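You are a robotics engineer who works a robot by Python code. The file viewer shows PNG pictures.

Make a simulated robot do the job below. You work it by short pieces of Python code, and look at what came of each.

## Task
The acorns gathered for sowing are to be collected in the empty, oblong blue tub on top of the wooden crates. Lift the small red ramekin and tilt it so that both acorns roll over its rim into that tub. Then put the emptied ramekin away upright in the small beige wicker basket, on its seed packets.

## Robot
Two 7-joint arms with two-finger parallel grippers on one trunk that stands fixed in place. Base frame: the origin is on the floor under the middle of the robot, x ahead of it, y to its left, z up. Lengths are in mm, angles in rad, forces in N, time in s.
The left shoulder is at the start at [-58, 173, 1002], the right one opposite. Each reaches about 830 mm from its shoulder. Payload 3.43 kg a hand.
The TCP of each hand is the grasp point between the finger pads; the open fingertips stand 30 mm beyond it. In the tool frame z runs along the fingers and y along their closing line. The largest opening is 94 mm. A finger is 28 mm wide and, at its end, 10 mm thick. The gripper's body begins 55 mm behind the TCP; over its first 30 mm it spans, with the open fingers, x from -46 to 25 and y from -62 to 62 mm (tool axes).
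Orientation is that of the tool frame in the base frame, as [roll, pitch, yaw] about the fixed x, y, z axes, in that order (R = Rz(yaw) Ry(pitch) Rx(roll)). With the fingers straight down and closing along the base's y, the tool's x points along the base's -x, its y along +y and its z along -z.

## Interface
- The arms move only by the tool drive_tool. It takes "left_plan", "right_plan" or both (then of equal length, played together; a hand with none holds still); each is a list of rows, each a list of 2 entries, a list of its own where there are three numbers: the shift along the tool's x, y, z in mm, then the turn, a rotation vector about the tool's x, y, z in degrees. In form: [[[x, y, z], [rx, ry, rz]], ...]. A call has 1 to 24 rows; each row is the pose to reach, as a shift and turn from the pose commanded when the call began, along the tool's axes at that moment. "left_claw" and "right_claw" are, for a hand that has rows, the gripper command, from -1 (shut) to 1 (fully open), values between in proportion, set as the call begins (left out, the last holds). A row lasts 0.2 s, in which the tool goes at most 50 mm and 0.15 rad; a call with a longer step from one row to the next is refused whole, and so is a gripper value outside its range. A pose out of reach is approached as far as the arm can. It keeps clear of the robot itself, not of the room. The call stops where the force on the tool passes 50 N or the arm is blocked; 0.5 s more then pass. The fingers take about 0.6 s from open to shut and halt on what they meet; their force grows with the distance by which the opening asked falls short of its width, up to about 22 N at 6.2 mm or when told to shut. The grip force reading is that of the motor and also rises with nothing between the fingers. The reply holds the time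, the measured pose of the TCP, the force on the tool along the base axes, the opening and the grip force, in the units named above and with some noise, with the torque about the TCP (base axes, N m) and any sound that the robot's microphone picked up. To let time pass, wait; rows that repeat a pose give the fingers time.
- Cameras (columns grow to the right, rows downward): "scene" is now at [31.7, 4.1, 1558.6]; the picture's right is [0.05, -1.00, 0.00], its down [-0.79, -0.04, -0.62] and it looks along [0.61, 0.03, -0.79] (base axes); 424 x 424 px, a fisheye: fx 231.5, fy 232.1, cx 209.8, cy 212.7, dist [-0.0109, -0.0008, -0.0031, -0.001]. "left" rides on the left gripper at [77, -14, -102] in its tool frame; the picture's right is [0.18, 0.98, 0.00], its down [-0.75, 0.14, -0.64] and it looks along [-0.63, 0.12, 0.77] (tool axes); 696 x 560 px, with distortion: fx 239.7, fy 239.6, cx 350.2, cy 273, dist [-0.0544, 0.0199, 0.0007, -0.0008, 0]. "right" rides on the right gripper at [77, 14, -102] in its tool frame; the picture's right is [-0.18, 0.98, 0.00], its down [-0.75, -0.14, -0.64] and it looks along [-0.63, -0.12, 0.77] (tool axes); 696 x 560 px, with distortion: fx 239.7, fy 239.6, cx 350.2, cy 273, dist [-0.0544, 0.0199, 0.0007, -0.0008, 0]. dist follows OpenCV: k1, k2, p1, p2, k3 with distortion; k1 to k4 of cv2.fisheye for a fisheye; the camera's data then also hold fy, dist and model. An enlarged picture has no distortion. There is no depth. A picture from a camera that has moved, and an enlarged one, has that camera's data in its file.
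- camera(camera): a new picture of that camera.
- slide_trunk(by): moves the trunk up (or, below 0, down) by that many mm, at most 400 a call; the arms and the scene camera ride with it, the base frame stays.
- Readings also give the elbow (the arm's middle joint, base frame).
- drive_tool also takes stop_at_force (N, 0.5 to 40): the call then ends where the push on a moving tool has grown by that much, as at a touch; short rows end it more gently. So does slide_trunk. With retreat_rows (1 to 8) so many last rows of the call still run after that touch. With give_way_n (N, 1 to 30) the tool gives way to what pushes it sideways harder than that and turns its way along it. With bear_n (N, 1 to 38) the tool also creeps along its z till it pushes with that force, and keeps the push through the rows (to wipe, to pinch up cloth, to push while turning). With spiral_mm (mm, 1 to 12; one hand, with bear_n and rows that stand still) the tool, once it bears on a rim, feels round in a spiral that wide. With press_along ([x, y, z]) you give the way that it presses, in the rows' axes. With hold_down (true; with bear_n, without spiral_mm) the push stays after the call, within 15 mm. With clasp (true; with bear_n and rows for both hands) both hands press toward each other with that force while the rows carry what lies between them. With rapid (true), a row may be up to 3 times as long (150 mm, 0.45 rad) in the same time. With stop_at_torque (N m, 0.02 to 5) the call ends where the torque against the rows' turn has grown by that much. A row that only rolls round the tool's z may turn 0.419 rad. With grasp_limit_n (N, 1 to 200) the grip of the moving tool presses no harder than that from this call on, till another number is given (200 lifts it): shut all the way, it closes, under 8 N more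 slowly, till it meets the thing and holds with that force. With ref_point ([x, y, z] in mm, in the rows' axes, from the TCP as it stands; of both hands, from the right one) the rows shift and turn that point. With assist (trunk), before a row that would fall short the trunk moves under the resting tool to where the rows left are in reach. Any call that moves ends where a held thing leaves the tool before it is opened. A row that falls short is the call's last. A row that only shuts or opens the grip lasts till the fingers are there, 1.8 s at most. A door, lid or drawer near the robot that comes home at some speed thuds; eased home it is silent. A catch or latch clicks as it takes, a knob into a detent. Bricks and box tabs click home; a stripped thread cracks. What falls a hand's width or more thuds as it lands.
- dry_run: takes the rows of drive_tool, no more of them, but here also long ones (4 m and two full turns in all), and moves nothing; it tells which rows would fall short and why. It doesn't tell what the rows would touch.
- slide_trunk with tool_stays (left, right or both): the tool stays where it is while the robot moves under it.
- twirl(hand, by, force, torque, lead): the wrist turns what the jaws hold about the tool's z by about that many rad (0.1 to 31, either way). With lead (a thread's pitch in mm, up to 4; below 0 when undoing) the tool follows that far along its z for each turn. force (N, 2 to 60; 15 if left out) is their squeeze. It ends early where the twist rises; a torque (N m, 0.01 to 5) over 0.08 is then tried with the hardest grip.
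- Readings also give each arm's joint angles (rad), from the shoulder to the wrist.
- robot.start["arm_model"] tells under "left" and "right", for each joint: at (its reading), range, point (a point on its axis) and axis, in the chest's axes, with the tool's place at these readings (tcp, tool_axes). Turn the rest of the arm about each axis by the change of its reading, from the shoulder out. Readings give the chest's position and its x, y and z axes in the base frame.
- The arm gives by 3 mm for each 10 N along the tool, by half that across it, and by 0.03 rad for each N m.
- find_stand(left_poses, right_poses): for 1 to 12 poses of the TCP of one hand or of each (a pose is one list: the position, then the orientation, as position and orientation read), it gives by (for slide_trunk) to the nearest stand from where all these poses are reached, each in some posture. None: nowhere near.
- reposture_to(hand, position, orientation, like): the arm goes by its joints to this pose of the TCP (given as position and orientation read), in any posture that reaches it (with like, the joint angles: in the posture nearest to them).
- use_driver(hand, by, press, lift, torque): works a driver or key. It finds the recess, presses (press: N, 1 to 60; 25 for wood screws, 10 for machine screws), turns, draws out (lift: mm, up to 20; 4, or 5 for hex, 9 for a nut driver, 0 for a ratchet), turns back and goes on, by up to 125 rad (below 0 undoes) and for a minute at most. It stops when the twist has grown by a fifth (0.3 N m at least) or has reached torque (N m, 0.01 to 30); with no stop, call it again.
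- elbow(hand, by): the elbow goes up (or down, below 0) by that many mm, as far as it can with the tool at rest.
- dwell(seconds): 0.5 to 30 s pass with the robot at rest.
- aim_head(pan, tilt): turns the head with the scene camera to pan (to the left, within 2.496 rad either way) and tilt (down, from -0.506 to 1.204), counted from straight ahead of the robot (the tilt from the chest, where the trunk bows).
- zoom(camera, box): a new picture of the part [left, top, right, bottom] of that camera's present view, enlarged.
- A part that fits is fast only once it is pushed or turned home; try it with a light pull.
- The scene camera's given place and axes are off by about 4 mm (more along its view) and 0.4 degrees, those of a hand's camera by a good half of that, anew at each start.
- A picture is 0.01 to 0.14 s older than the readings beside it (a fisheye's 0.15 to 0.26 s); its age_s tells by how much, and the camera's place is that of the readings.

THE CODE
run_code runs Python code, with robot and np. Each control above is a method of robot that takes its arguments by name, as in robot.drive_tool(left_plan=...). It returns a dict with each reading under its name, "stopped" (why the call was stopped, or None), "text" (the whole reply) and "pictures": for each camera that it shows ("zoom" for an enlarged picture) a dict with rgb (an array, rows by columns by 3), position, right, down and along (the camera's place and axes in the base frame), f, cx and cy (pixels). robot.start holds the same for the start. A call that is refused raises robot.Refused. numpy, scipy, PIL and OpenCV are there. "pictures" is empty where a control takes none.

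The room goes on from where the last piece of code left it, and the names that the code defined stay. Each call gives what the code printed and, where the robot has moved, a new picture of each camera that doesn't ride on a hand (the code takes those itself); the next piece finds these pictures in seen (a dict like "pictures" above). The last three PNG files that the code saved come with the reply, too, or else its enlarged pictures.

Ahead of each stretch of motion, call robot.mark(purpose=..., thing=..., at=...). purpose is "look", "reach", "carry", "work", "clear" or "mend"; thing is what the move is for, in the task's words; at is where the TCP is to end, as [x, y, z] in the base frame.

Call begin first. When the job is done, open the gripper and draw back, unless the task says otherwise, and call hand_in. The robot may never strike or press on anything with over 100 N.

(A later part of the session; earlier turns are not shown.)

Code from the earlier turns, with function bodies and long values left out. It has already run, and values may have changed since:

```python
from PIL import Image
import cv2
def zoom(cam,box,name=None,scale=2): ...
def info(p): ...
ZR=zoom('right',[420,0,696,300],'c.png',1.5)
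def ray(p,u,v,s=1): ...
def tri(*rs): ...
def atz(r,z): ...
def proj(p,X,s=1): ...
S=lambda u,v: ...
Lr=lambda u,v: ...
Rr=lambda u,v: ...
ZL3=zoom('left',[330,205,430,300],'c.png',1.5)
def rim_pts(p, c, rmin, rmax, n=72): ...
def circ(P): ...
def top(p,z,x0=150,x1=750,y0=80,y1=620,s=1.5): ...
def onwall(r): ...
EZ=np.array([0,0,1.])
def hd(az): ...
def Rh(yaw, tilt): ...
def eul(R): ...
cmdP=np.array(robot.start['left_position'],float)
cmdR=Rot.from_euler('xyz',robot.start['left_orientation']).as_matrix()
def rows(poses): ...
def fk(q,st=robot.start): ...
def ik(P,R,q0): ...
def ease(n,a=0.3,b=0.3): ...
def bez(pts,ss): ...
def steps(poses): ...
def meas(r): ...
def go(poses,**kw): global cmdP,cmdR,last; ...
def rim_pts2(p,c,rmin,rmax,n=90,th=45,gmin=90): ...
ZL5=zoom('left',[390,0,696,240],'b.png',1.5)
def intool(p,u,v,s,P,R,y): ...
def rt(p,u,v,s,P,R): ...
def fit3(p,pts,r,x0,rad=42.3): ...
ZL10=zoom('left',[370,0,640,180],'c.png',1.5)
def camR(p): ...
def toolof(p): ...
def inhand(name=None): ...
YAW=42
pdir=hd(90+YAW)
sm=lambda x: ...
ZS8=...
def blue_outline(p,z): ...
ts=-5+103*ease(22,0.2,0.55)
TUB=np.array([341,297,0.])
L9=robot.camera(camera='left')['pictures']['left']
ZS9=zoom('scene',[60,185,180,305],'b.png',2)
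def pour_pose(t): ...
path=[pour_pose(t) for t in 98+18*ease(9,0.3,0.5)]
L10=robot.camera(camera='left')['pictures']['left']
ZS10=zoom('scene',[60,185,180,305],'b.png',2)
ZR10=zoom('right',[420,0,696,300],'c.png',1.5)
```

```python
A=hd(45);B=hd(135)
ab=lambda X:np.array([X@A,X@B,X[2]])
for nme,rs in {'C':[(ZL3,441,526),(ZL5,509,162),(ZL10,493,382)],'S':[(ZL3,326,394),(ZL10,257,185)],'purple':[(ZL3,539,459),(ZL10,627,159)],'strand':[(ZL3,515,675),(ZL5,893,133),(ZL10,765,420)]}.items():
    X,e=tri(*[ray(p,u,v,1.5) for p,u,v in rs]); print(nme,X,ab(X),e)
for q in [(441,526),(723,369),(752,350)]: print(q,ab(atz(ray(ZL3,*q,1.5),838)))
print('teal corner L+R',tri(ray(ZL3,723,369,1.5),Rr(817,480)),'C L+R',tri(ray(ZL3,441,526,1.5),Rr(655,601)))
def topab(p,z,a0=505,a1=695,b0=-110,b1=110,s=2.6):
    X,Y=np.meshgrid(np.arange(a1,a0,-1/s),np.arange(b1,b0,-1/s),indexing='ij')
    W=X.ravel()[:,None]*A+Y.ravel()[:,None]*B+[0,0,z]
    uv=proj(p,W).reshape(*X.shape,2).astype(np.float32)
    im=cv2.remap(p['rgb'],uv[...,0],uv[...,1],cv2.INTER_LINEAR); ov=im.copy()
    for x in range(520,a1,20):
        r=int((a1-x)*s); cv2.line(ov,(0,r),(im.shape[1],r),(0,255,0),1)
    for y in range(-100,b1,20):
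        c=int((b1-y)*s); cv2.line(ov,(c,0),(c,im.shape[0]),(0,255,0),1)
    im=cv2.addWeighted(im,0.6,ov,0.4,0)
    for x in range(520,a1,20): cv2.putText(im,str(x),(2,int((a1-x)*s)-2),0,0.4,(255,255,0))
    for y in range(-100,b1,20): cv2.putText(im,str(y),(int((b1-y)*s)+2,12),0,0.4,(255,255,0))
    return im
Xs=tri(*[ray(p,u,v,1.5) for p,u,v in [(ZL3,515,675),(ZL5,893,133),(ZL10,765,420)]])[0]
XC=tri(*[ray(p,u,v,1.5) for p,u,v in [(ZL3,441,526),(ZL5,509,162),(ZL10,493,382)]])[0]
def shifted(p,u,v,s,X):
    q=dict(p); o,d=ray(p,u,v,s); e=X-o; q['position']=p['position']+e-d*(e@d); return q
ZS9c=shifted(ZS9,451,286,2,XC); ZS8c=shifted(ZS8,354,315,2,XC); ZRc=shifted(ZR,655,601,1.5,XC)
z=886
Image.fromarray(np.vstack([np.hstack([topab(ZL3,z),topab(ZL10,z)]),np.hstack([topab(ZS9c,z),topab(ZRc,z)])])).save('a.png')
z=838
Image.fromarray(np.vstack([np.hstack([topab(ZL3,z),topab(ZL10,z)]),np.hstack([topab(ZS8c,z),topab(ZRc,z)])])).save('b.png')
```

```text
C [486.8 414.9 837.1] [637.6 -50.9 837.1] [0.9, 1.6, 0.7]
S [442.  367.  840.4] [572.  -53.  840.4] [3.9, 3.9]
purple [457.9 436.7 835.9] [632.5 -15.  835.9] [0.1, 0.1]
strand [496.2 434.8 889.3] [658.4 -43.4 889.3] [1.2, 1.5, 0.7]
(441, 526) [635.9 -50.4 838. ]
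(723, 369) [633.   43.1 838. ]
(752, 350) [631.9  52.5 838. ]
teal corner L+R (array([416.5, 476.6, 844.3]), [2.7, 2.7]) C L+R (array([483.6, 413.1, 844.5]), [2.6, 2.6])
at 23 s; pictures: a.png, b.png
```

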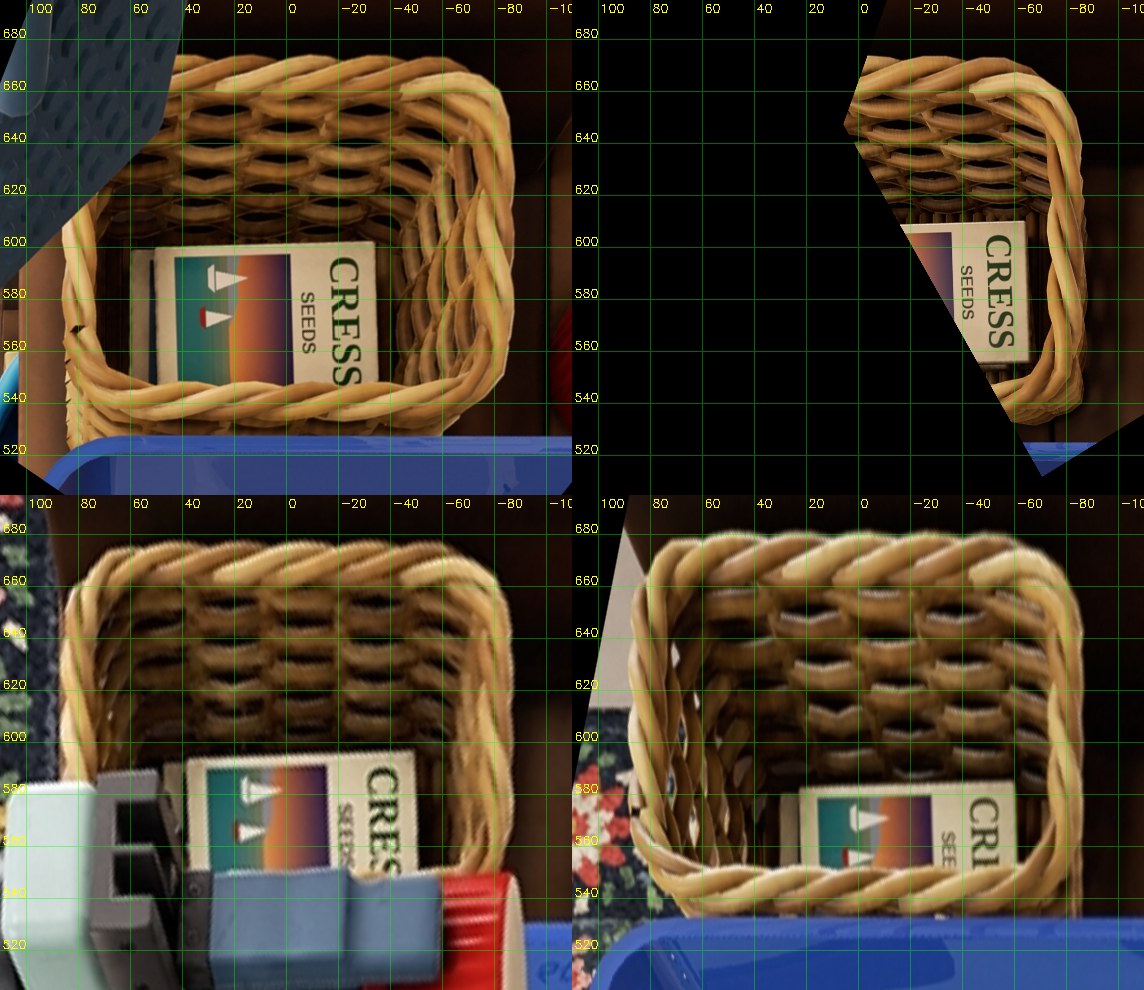

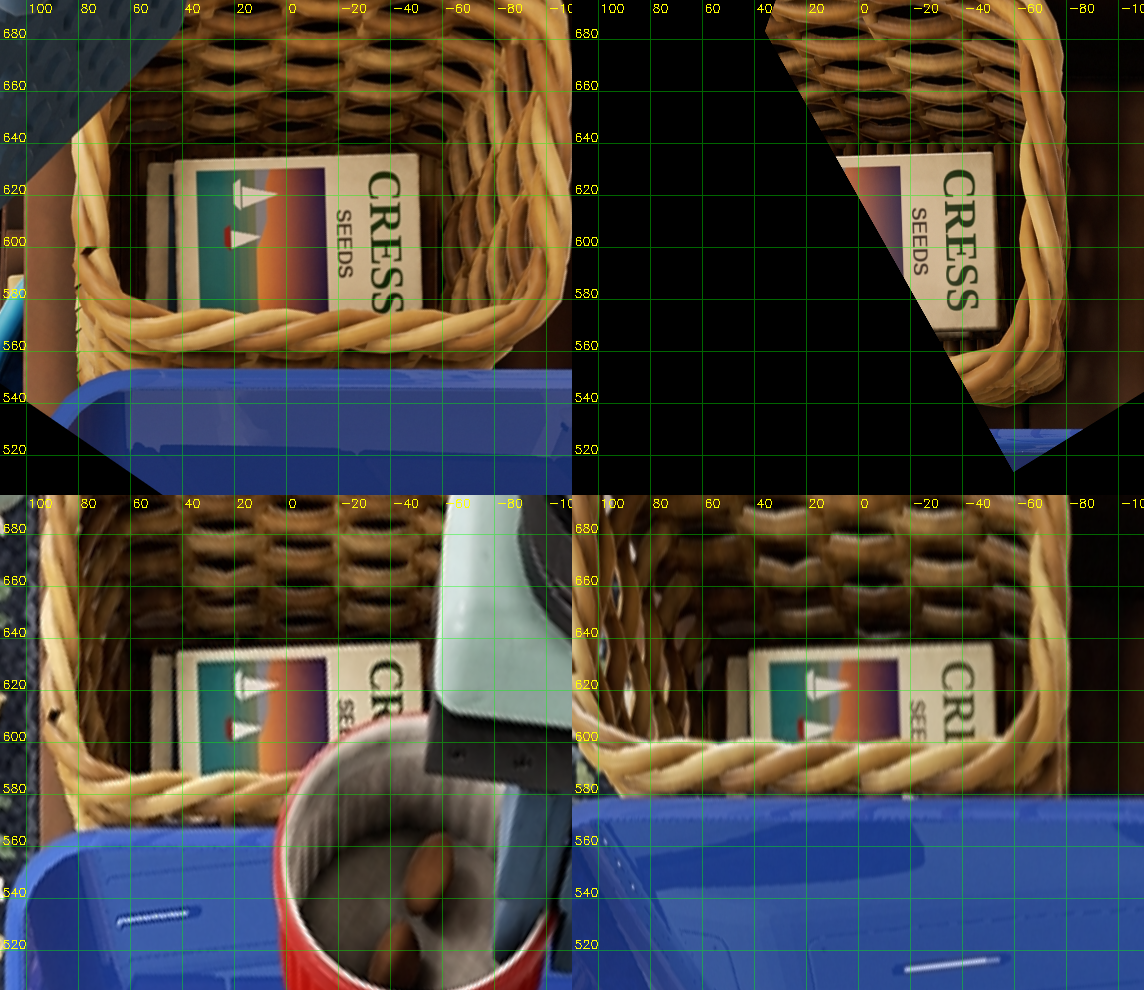

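```python
M=TUB+35*A-5*B+[0,0,995]
ss=ease(15,0.25,0.25); P_=cmdP.copy()
path=[]
for s in ss:
    d=M-P_; P=P_+A*(d@A)*s**2.5+B*(d@B)*s+EZ*d[2]*s**3
    path.append((P,Rh(YAW+2*s,116-98*s)))
print(steps(path)); d=robot.dry_run(left_plan=rows(path))['text']; print(d)
if 'every row' in d and steps(path)[1]<0.15:
    robot.mark(purpose='carry',thing='emptied ramekin, to the small beige wicker basket',at=M.tolist())
    r11=go(path)
    L11=robot.camera(camera='left')['pictures']['left']; Image.fromarray(L11['rgb']).resize((1044,840),Image.LANCZOS).save('a.png')
```

```text
(np.float64(6.094599024848573), 0.13937510807590786)
every row is in reach
time_s: 26.6
left_position: [369.9, 321.2, 995.3]
left_orientation: [-2.826, 0.0, -2.373]
left_wrist_force: [0.4, 1.0, -2.1]
left_moment: [-0.05, -0.03, -0.01]
left_finger_gap: 7.4
left_grip_force: 22.0
left_joint angles: [0.691, 0.11, 0.463, 1.669, -0.077, 1.002, 0.476]
left_elbow: [44.8, 311.7, 1276.3]
left joints allow a turn about the tool's z of: [3.491, -2.443]
trunk travel left (down, up): [-279.0, 57.0]
chest position: [-87.9, 0.4, 1004.8]
chest axes: [[0.9895, 0.0, -0.1443], [0.0, 1.0, -0.0001], [0.1443, 0.0001, 0.9895]]
head pan, tilt: [0.054, 0.908]
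stopped None err [0.6 3.  0.3] [-0.1 -0.1  0. ]
at 27 s; pictures: scene, a.png
```

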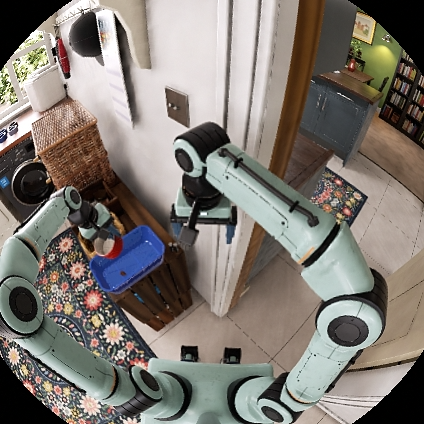

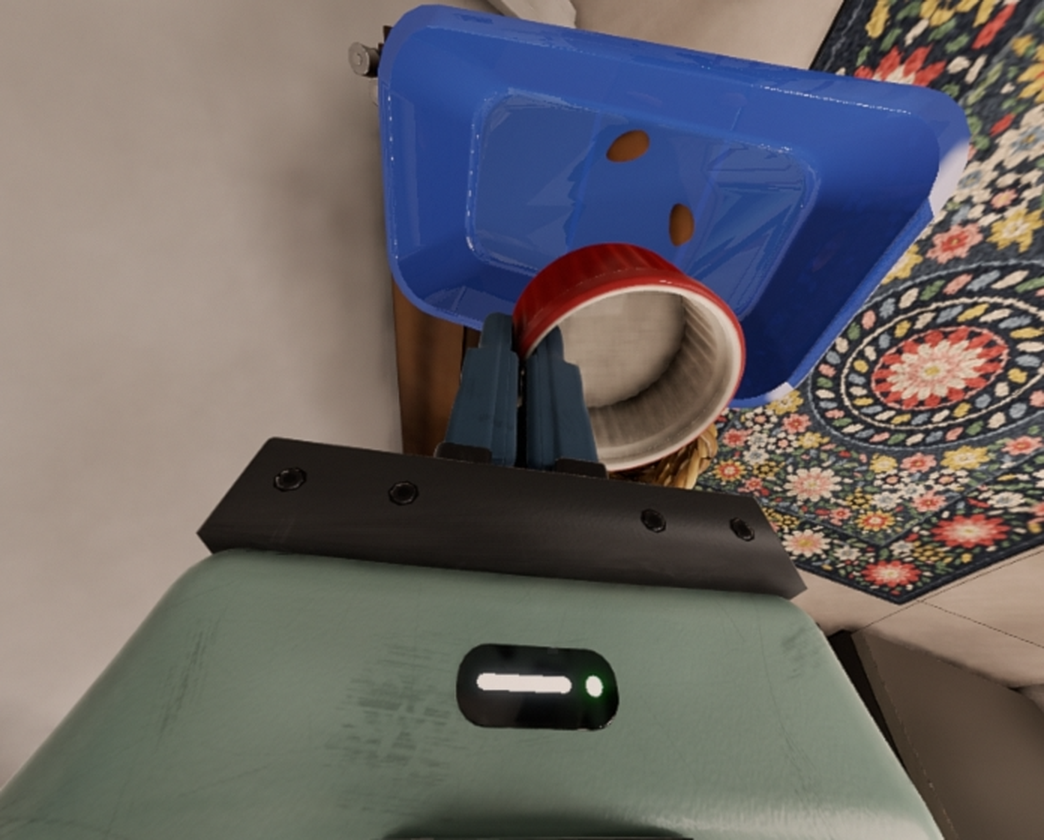

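```python
Pn,Rn=meas(toolof(L11)); print(Pn-cmdP); cmdP=(Pn+meas(r11)[0])/2
RP=Rh(45,-4.2)
H=606*A-35*B+[0,0,948]
ss=ease(9,0.3,0.45)
Ps=bez([cmdP,[425,376,992],[452,403,985],H],ss)
path=[(P,Rh(44+s,18-22.2*min(1,s/0.85))) for P,s in zip(Ps,ss)]
print(steps(path)); d=robot.dry_run(left_plan=rows(path))['text']; print(d)
if 'every row' in d:
    robot.mark(purpose='carry',thing='emptied ramekin, to the small beige wicker basket',at=H.tolist())
    r12=go(path)
    L12=robot.camera(camera='left')['pictures']['left']
    ZL13=zoom('left',[230,70,600,340],'a.png',1.5)
    ZS12=zoom('scene',[65,195,145,275],'b.png',2)
    Image.fromarray(topab(ZL13,886,s=4)).save('c.png')
    rc,rn=inhand(); Pn,Rn=meas(toolof(L12)); print('rim centre ab',ab(Pn+Rn@rc),'axis',np.round(Rn@rn,3).tolist())
```

```text
[1.7 3.5 0.4]
(np.float64(21.127582518179345), 0.0696747332207658)
every row is in reach
time_s: 29.3
left_position: [452.9, 402.9, 947.2]
left_orientation: [3.069, -0.004, -2.356]
left_wrist_force: [0.6, 0.5, -1.7]
left_moment: [-0.06, -0.05, 0.0]
left_finger_gap: 7.4
left_grip_force: 21.5
left_joint angles: [0.417, 0.628, 0.328, 0.934, -0.569, 1.452, 0.635]
left_elbow: [169.9, 329.8, 1168.7]
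left joints allow a turn about the tool's z of: [3.84, -2.443]
trunk travel left (down, up): [-279.0, 57.0]
chest position: [-87.7, 0.4, 1004.8]
chest axes: [[0.9895, 0.0, -0.1444], [0.0, 1.0, -0.0001], [0.1444, 0.0001, 0.9895]]
head pan, tilt: [0.054, 0.908]
stopped None err [-0.4 -0.9 -0.8] [-0.2  0.1  0. ]
rim centre in tool [ 3.7 41.4  7.2] lean deg [-4.2 -5.2] res 0.62 64
rim centre ab [601.7   5.7 943.4] axis [0.169, -0.055, 0.984]
at 29 s; pictures: scene, a.png, b.png, c.png
```

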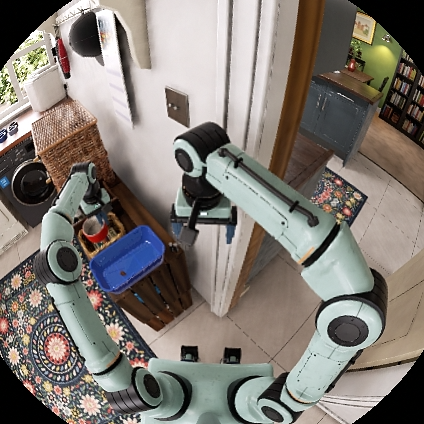

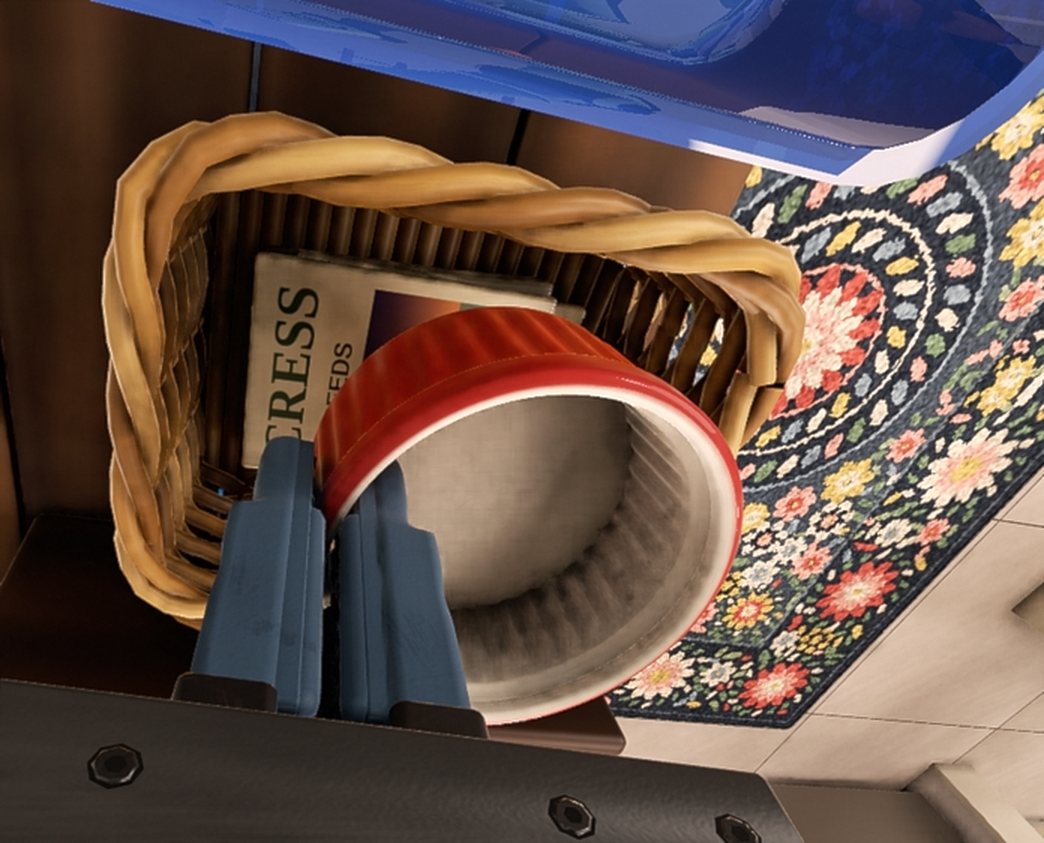

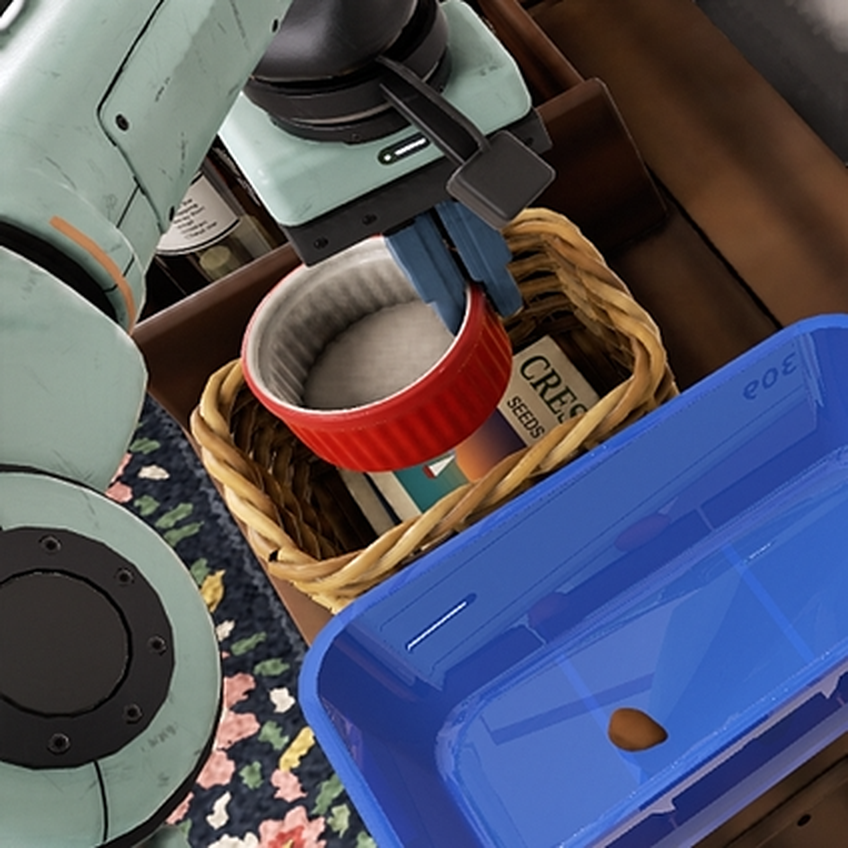

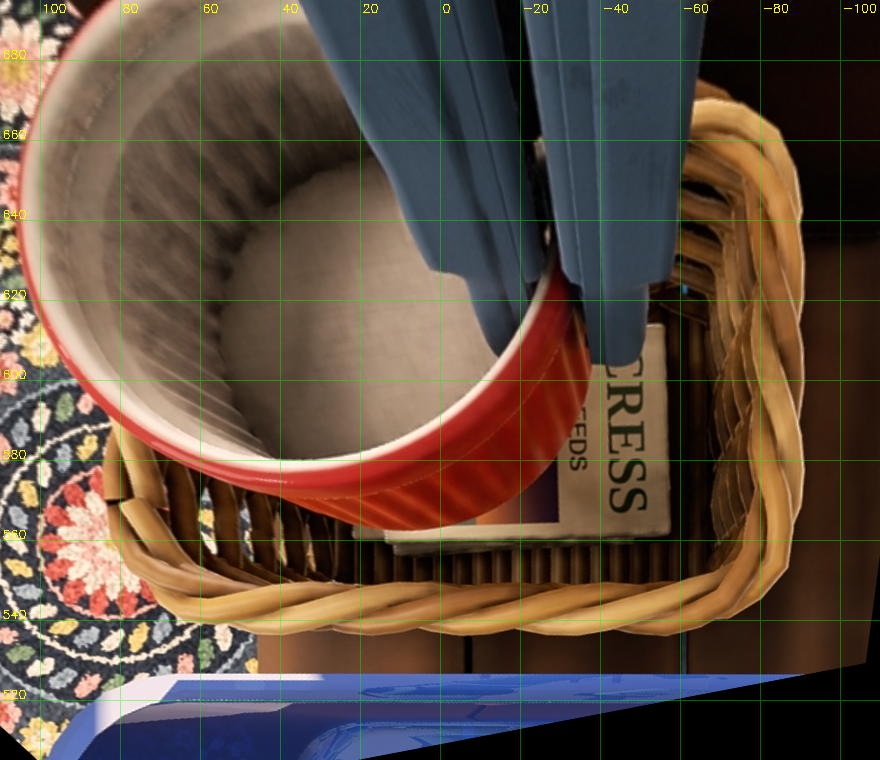

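```python
Z=zoom('left',[270,130,530,330]); p=rim_pts2(Z,(395,345),110,280,th=60); T=toolof(Z); Pn,Rn=meas(T)
c0=np.array([3.7,38.2,4.1]); n0=np.array([0.003,0.073,-1]); n0/=np.linalg.norm(n0)
res=[]
for u,v in p:
    o,d=rt(Z,u,v,1,Pn,Rn); res.append(np.linalg.norm(o+d*((c0-o)@n0)/(d@n0)-c0)-42.3)
res=np.array(res); print((abs(res)<0.8).sum(),len(res))
rc,rn=fit3(Z,p[abs(res)<0.8],T,[3,38,4,0,0.07]); print(ab(Pn+Rn@rc),np.round(Rn@rn,3).tolist(),ab(Pn))
for nme,rs in {'C':[(ZL3,441,526),(ZL5,509,162),(ZL10,493,382),(ZL13,243,466)],'S':[(ZL13,256,253),(ZL10,257,185)]}.items():
    X,e=tri(*[ray(q,u,v,1.5) for q,u,v in rs]); print(nme,ab(X),e)
for z in (834,838,842): print(z,[ab(atz(ray(ZL13,u,v,1.5),z)) for u,v in [(256,253),(243,466),(555,298)]])
# ramekin base circle from the right camera's pour picture, against the fingertip in that same picture
Pp,Rp=meas(toolof(L10)); ct=np.array([2.4,40.7,4.1]); ax=Rp@n0
im=cv2.resize(ZR10['rgb'],None,fx=1.5,fy=1.5); im2=cv2.resize(ZS10['rgb'],None,fx=2,fy=2)
e1=Rp@[1,0,0]; e2=np.cross(ax,e1); th=np.linspace(0,2*np.pi,90)
for img,pp,s in ((im,ZR10,1.5),(im2,ZS10,2)):
    for h,rad,col in ((1,43.7,(0,255,0)),(42,37,(255,255,0))):
        W=Pp+Rp@ct-h*ax+rad*(np.cos(th)[:,None]*e1+np.sin(th)[:,None]*e2)
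        for u,v in proj(pp,W,s): cv2.circle(img,(int(u),int(v)),1,col,-1)
Image.fromarray(im[300:650,520:1000]).resize((960,700)).save('a.png');Image.fromarray(im2[240:500,370:650]).resize((840,780)).save('b.png')
```

```text
51 64
rim centre in tool [ 4.  37.9  3.6] lean deg [-0.2  4.5] res 0.04 51
[601.4   2.  946.7] [0.0, 0.013, 1.0] [605.5 -36.  947.7]
C [637.7 -52.  837.9] [1.9, 1.7, 1.3, 3.4]
S [567.9 -57.2 848. ] [1.6, 1.6]
834 [array([572.4, -57.6, 834. ]), array([641.3, -55.1, 834. ]), array([569.1,  35.7, 834. ])]
838 [array([571.5, -57.6, 838. ]), array([639.2, -55.2, 838. ]), array([568.3,  34. , 838. ])]
842 [array([570.7, -57.6, 842. ]), array([637.1, -55.2, 842. ]), array([567.5,  32.3, 842. ])]
at 29 s; pictures: a.png, b.png
```

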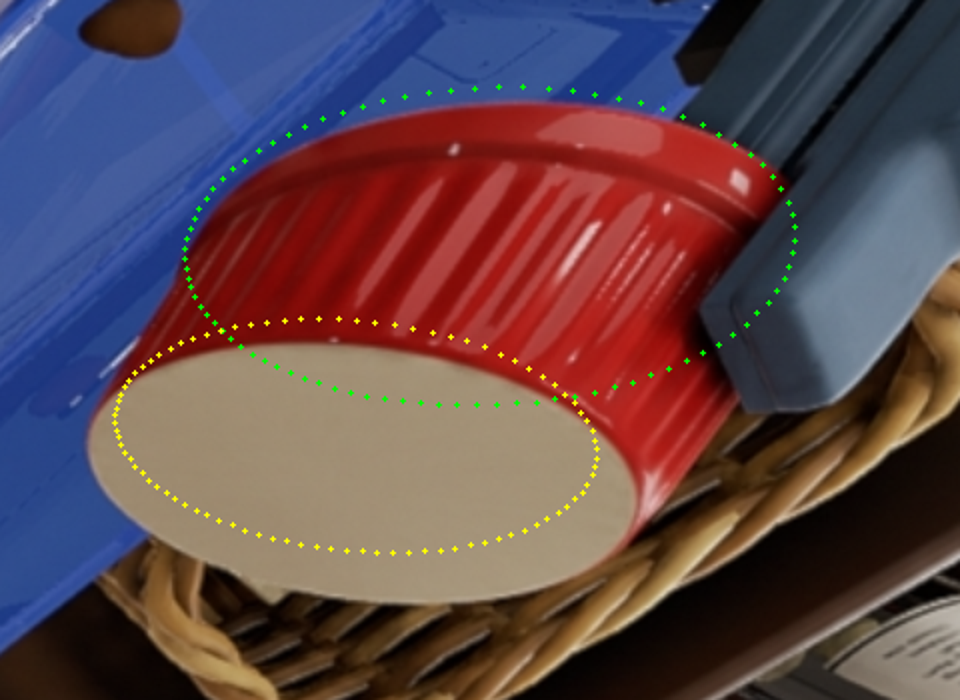

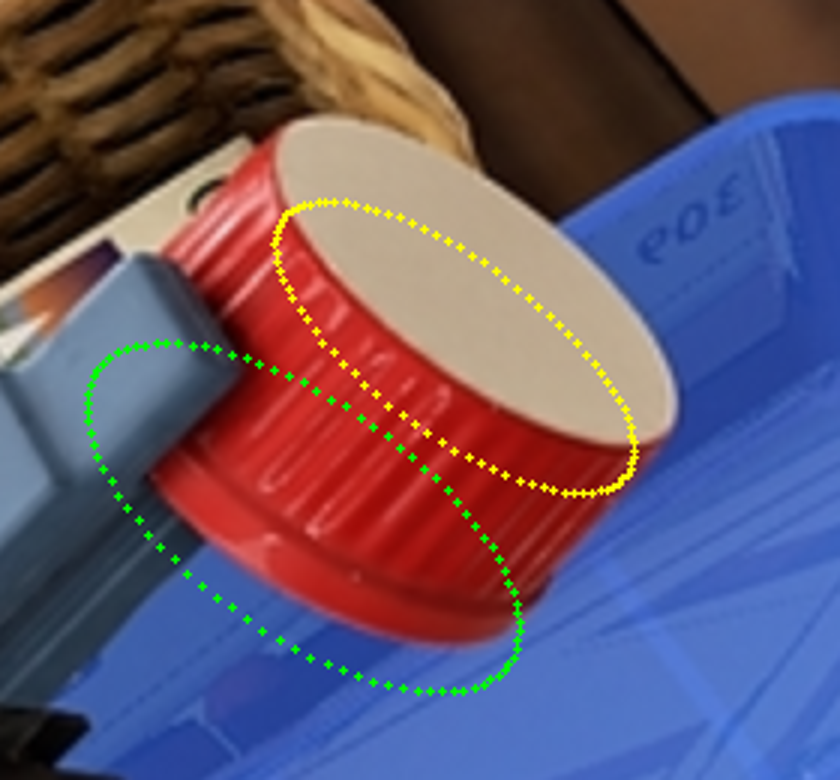

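```python
D=607.5*A-39*B+[0,0,894]; RP=Rh(45,-4.4)
robot.mark(purpose='carry',thing='emptied ramekin, onto the seed packets in the wicker basket',at=(D-[0,0,8]).tolist())
ss=ease(7,0.35,0.5)
Ps=bez([cmdP,D+[0,0,38],D+[0,0,20],D],ss)
r13=go([(P,RP) for P in Ps])
if not r13['stopped'] and r13['left_wrist_force'][2]<-0.3:
    r14=go([(D-[0,0,1.4*k],RP) for k in range(1,13)],stop_at_force=2.0)
a=zoom('left',[200,70,620,340],'a.png',1.5)
b=zoom('scene',[65,195,145,275],'b.png',2)
```

```text
time_s: 31.2
left_position: [455.0, 399.9, 893.1]
left_orientation: [3.066, 0.0, -2.356]
left_wrist_force: [-0.3, -0.1, -2.4]
left_moment: [-0.07, -0.08, 0.01]
left_finger_gap: 7.4
left_grip_force: 21.5
left_joint angles: [0.461, 0.677, 0.358, 1.031, -0.618, 1.325, 0.689]
left_elbow: [175.8, 337.8, 1150.8]
left joints allow a turn about the tool's z of: [3.84, -2.443]
trunk travel left (down, up): [-279.0, 57.0]
chest position: [-88.0, 0.4, 1004.5]
chest axes: [[0.9895, 0.0, -0.1445], [0.0, 1.0, -0.0001], [0.1445, 0.0001, 0.9895]]
head pan, tilt: [0.054, 0.908]
stopped None err [-2.1 -2.1 -0.9] [-0. -0.  0.]
time_s: 33.9
left_position: [456.5, 400.3, 882.4]
left_orientation: [3.066, 0.0, -2.356]
left_wrist_force: [-0.5, 0.3, 0.0]
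left_moment: [-0.03, -0.07, 0.0]
left_finger_gap: 7.4
left_grip_force: 21.7
left_joint angles: [0.461, 0.691, 0.351, 1.037, -0.62, 1.306, 0.693]
left_elbow: [178.8, 340.9, 1152.9]
left joints allow a turn about the tool's z of: [3.84, -2.443]
trunk travel left (down, up): [-278.0, 57.0]
chest position: [-88.0, 0.4, 1004.5]
chest axes: [[0.9895, 0.0, -0.1445], [0.0, 1.0, -0.0001], [0.1445, 0.0001, 0.9895]]
head pan, tilt: [0.054, 0.908]
stopped in row 11 (left hand): the force on the tool changed by as much as was asked; the commanded pose now lies on the row's line, as far along as the tool got
stopped stopped in row 11 (left hand): the force on the tool changed by as much as was asked; the commanded pose now lies on the row's line, as far along as the tool got err [-0.6 -1.7  5.2] [-0. -0.  0.]
at 34 s; pictures: scene, a.png, b.png
```

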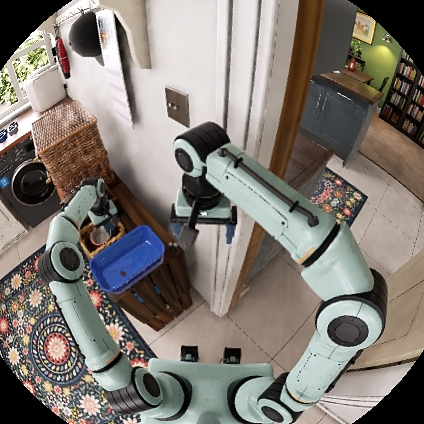

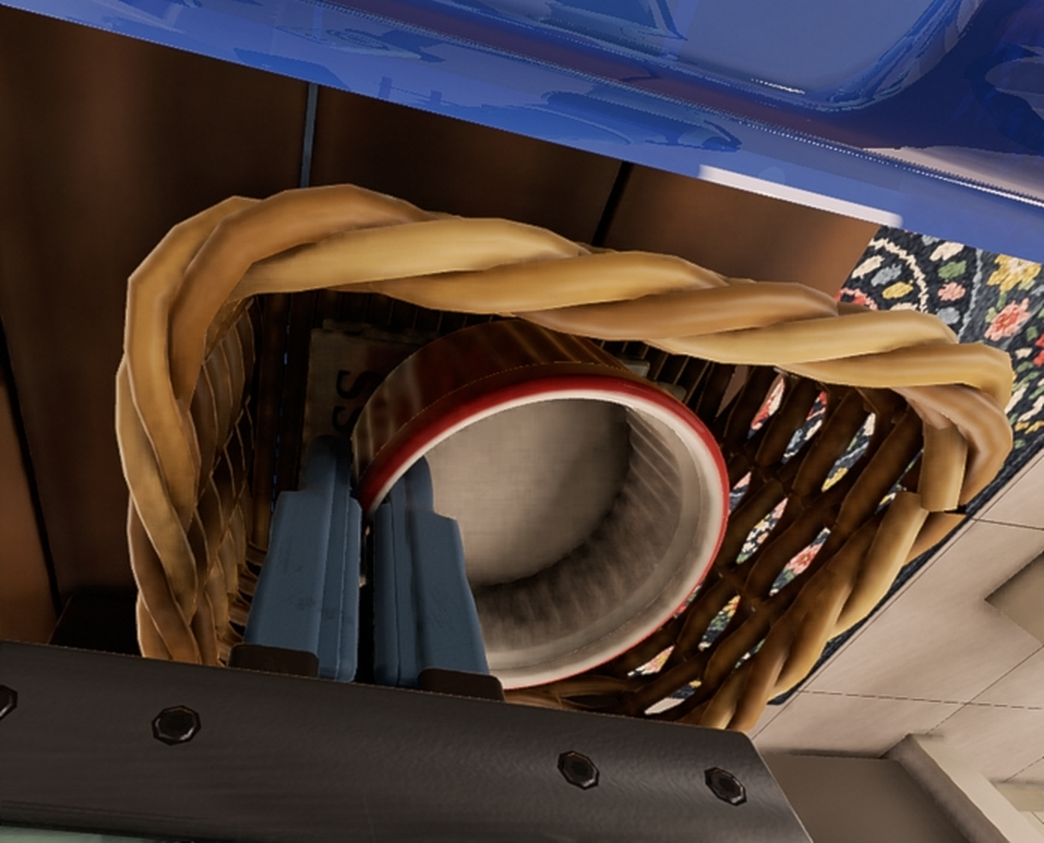

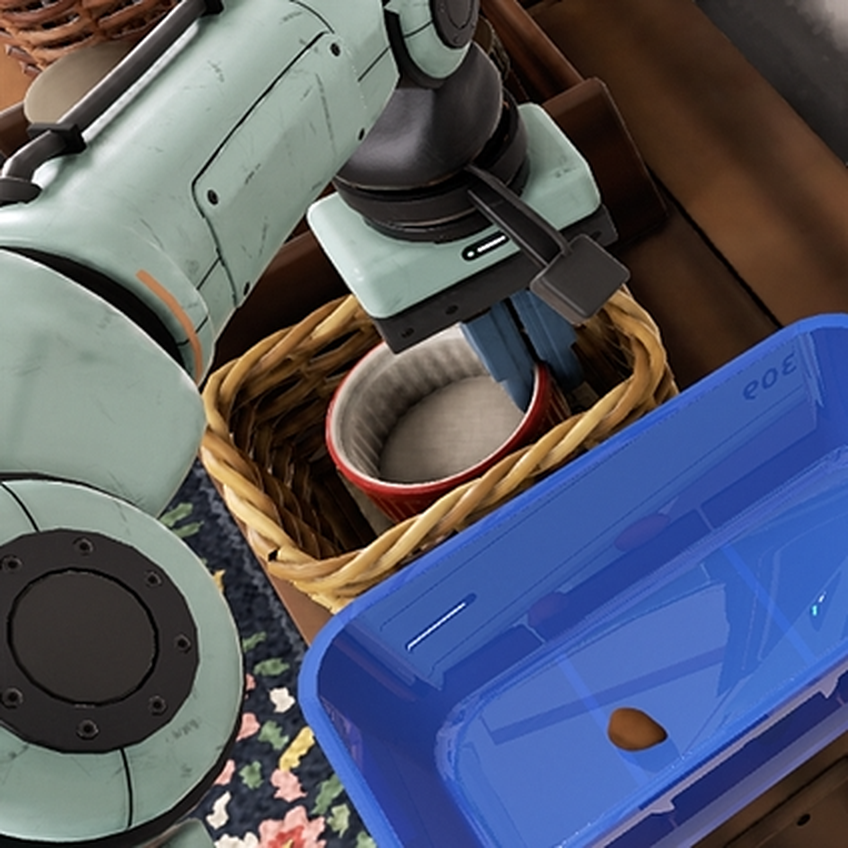

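```python
F=np.array([330,330,1070.])
robot.mark(purpose='clear',thing='small red ramekin',at=F.tolist())
r15=go([(cmdP,cmdR)],left_claw=-0.56)
if r15['left_finger_gap']>17 and np.linalg.norm(r15['left_wrist_force'])<3:
    up=-cmdR[:,2]; ss=ease(13,0.4,0.3)
    Ps=bez([cmdP,cmdP+90*up,cmdP+140*up,F],ss); print(Ps[:6])
    r16=go([(P,cmdR) for P in Ps])
L16=robot.camera(camera='left')['pictures']['left']
ZL16=zoom('left',[160,60,500,340],'a.png',1.5)
ZS16=zoom('scene',[75,185,185,295],'b.png',2)
ZR16=zoom('right',[420,0,696,300],'c.png',1.5)
```

```text
time_s: 34.5
left_position: [456.5, 400.3, 882.5]
left_orientation: [3.066, 0.0, -2.356]
left_wrist_force: [-0.1, 0.8, -0.2]
left_mean force: [-0.03, -0.14, 0.2]
left_moment: [0.0, 0.0, 0.02]
left_finger_gap: 21.1
left_grip_force: 0.0
left_joint angles: [0.461, 0.691, 0.351, 1.037, -0.62, 1.304, 0.693]
left_elbow: [177.0, 340.9, 1153.6]
left joints allow a turn about the tool's z of: [3.84, -2.443]
trunk travel left (down, up): [-278.0, 57.0]
chest position: [-88.0, 0.3, 1004.5]
chest axes: [[0.9895, 0.0, -0.1445], [0.0, 1.0, 0.0], [0.1445, 0.0, 0.9895]]
head pan, tilt: [0.054, 0.908]
stopped None err [0.  0.  0.1] [0. 0. 0.]
[[456.7 400.1 886.6]
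 [457.3 399.4 898.5]
 [458.  398.3 917.3]
 [457.7 396.3 941. ]
 [454.2 392.7 967.2]
 [445.1 386.8 992.3]]
time_s: 37.5
left_position: [330.0, 329.9, 1070.5]
left_orientation: [3.066, 0.003, -2.354]
left_wrist_force: [0.3, -0.9, 0.1]
left_moment: [-0.01, -0.01, 0.02]
left_finger_gap: 21.1
left_grip_force: 0.2
left_joint angles: [0.407, 0.077, 0.37, 1.487, -0.429, 1.475, 0.754]
left_elbow: [44.2, 295.2, 1287.6]
left joints allow a turn about the tool's z of: [3.665, -2.269]
trunk travel left (down, up): [-278.0, 57.0]
chest position: [-88.1, 0.3, 1004.4]
chest axes: [[0.9895, 0.0, -0.1444], [0.0, 1.0, 0.0], [0.1444, 0.0, 0.9895]]
head pan, tilt: [0.054, 0.908]
stopped None err [ 0.  -0.1  0.5] [ 0.1 -0.1  0.1]
at 38 s; pictures: scene, a.png, b.png, c.png
```

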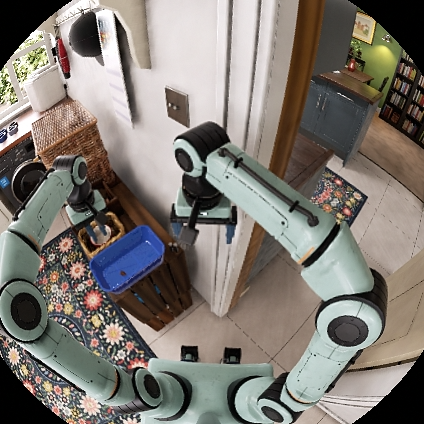

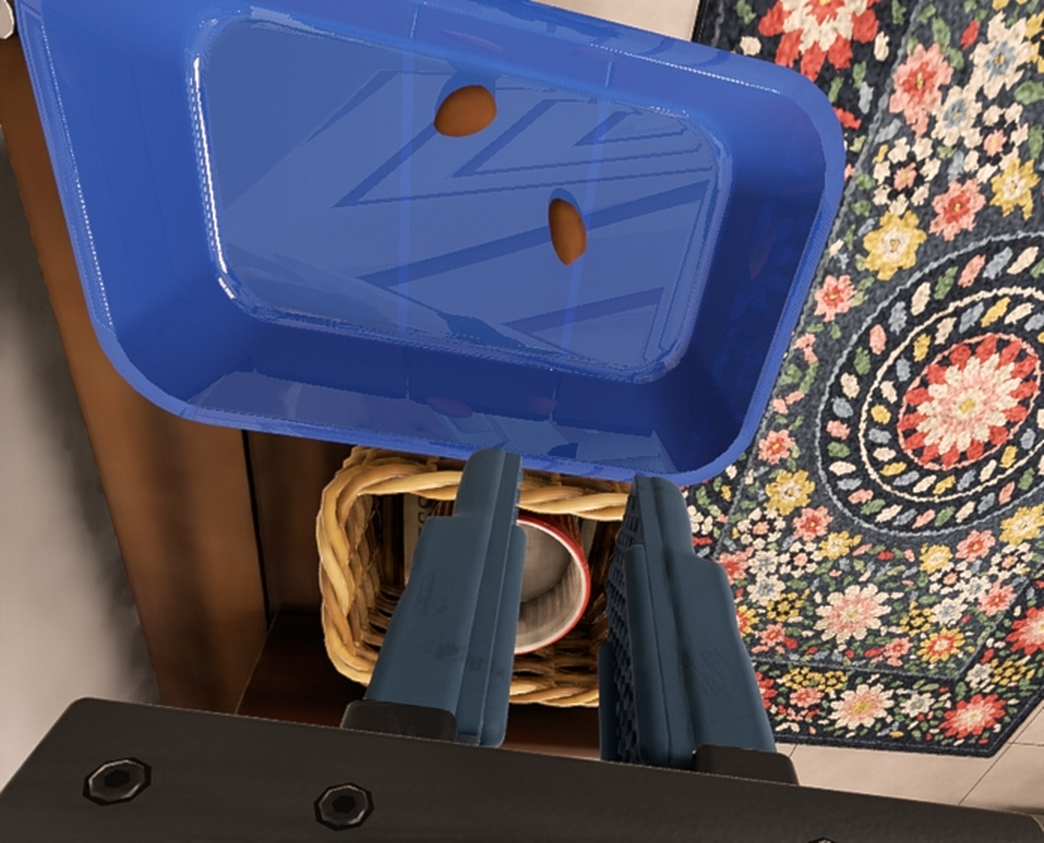

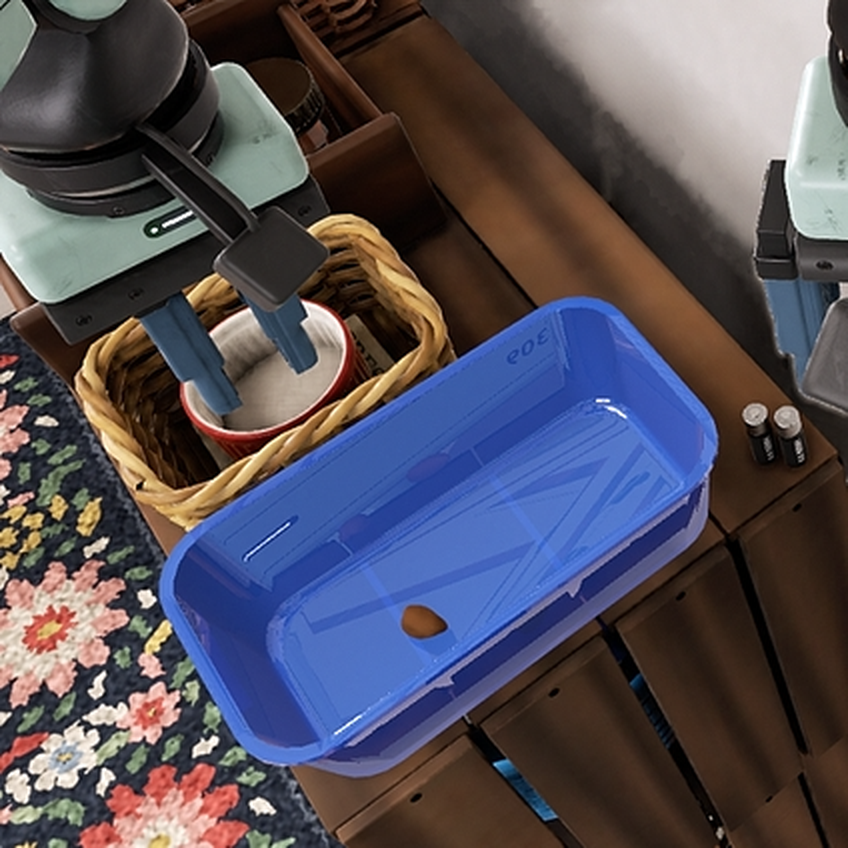

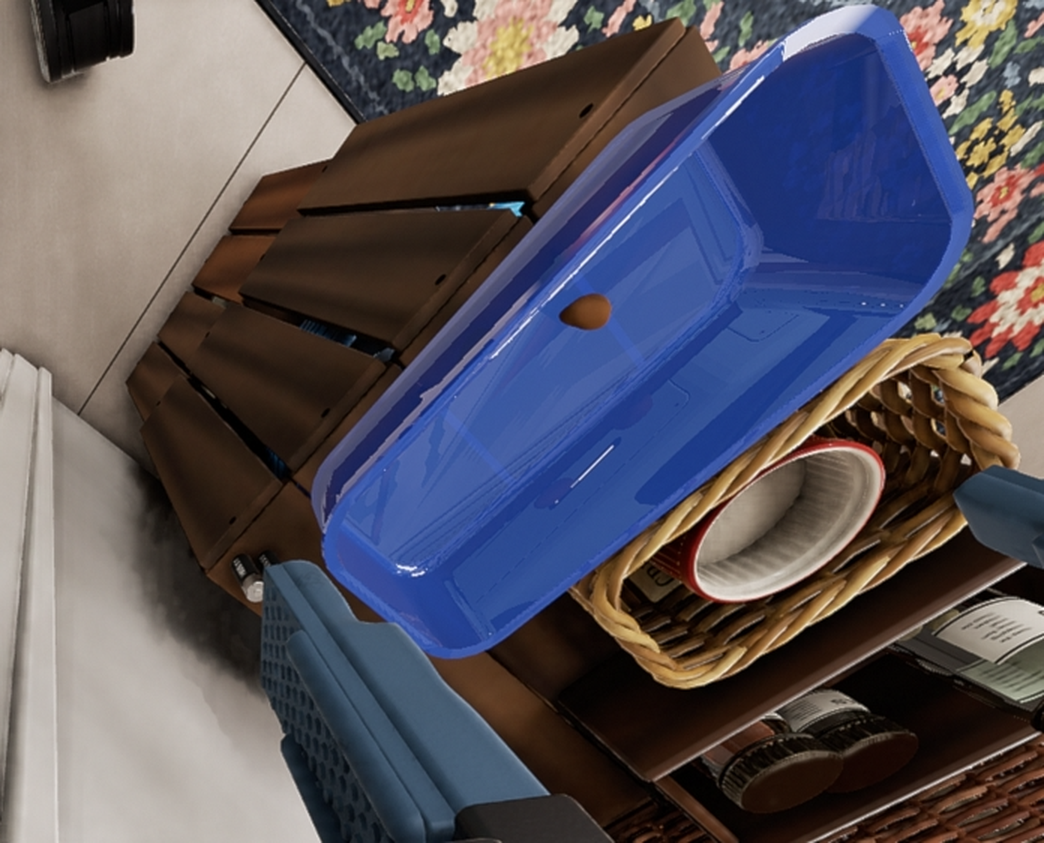

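```python
r17=go([(cmdP,cmdR)],left_claw=1)
Z=zoom('left',[280,190,420,300],'a.png',1.5); T=toolof(Z); Pn,Rn=meas(T)
Cw=602*A-2*B+[0,0,881]
p=rim_pts2(Z,proj(Z,Cw)[0],70,160,th=60)
c_,n_=fit3(Z,p,T,np.r_[Rn.T@(Cw-Pn),0,0.07]); print(ab(Pn+Rn@c_),'tilt deg',np.degrees(np.arccos((Rn@n_)[2])))
b=zoom('left',[160,40,500,320],'b.png',1.5)
```

```text
time_s: 38.5
left_position: [329.7, 329.8, 1070.8]
left_orientation: [3.066, 0.002, -2.355]
left_wrist_force: [0.3, 0.2, 0.1]
left_mean force: [-0.21, 0.42, -0.15]
left_moment: [-0.02, 0.0, 0.05]
left_finger_gap: 94.1
left_grip_force: 0.0
left_joint angles: [0.407, 0.077, 0.37, 1.487, -0.428, 1.477, 0.752]
left_elbow: [44.2, 295.2, 1287.6]
left joints allow a turn about the tool's z of: [3.665, -2.269]
trunk travel left (down, up): [-278.0, 57.0]
chest position: [-88.0, 0.3, 1004.5]
chest axes: [[0.9895, 0.0, -0.1445], [0.0, 1.0, 0.0], [0.1445, 0.0, 0.9895]]
head pan, tilt: [0.054, 0.908]
stopped None err [-0.3 -0.2  0.8] [ 0.1 -0.1  0.1]
rim centre in tool [-135.6  -15.2  189.9] lean deg [0.5 5.3] res 0.06 90
[601.7  -1.5 881. ] tilt deg 1.151318714276532
at 39 s; pictures: scene, a.png, b.png
```

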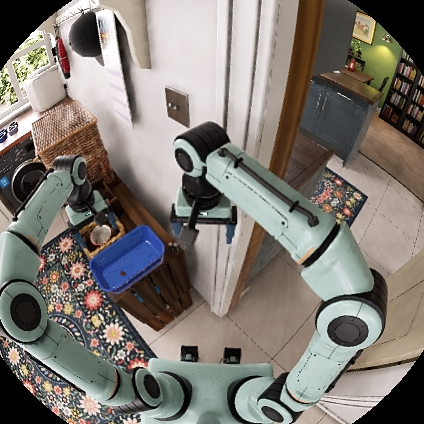

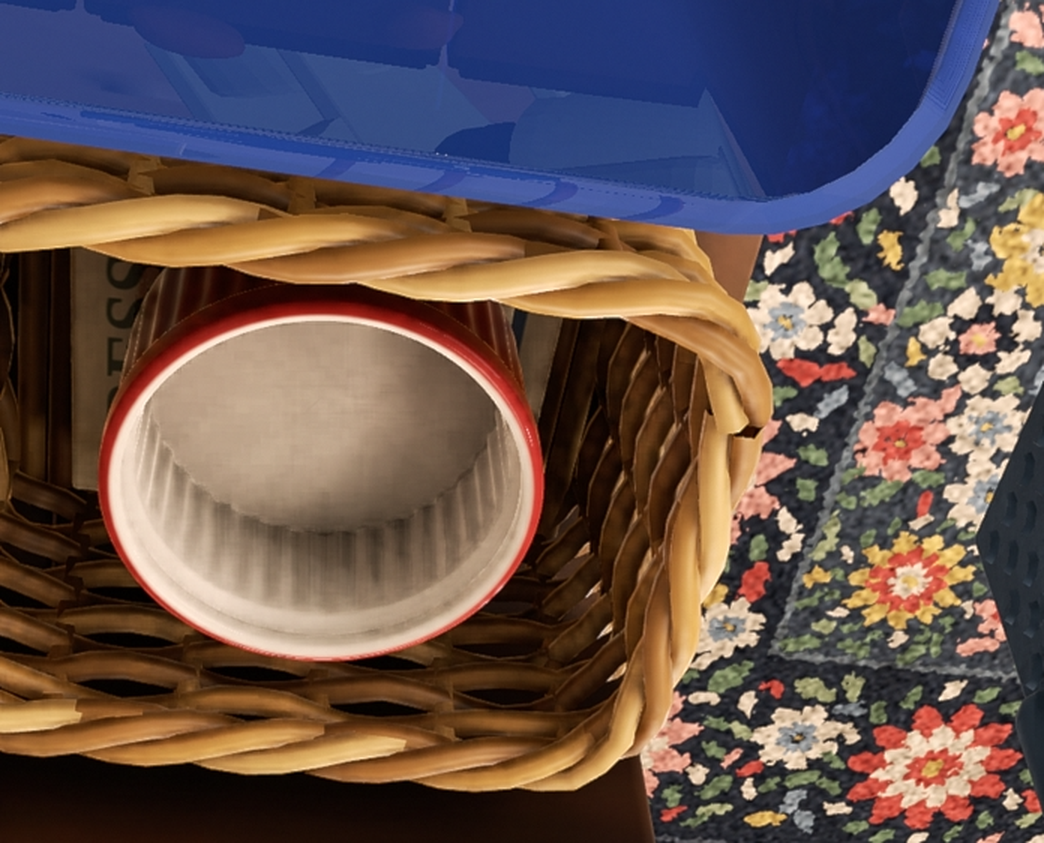

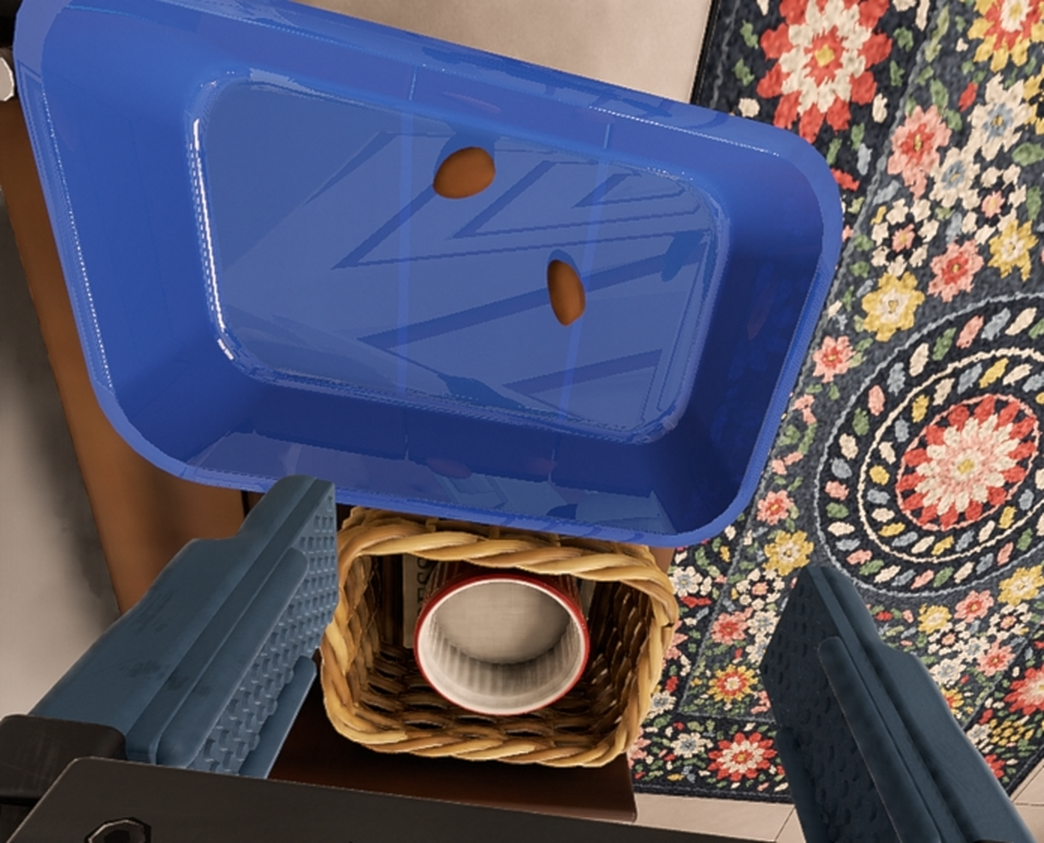

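Request:
hand_in()

```text
Handed in.
```

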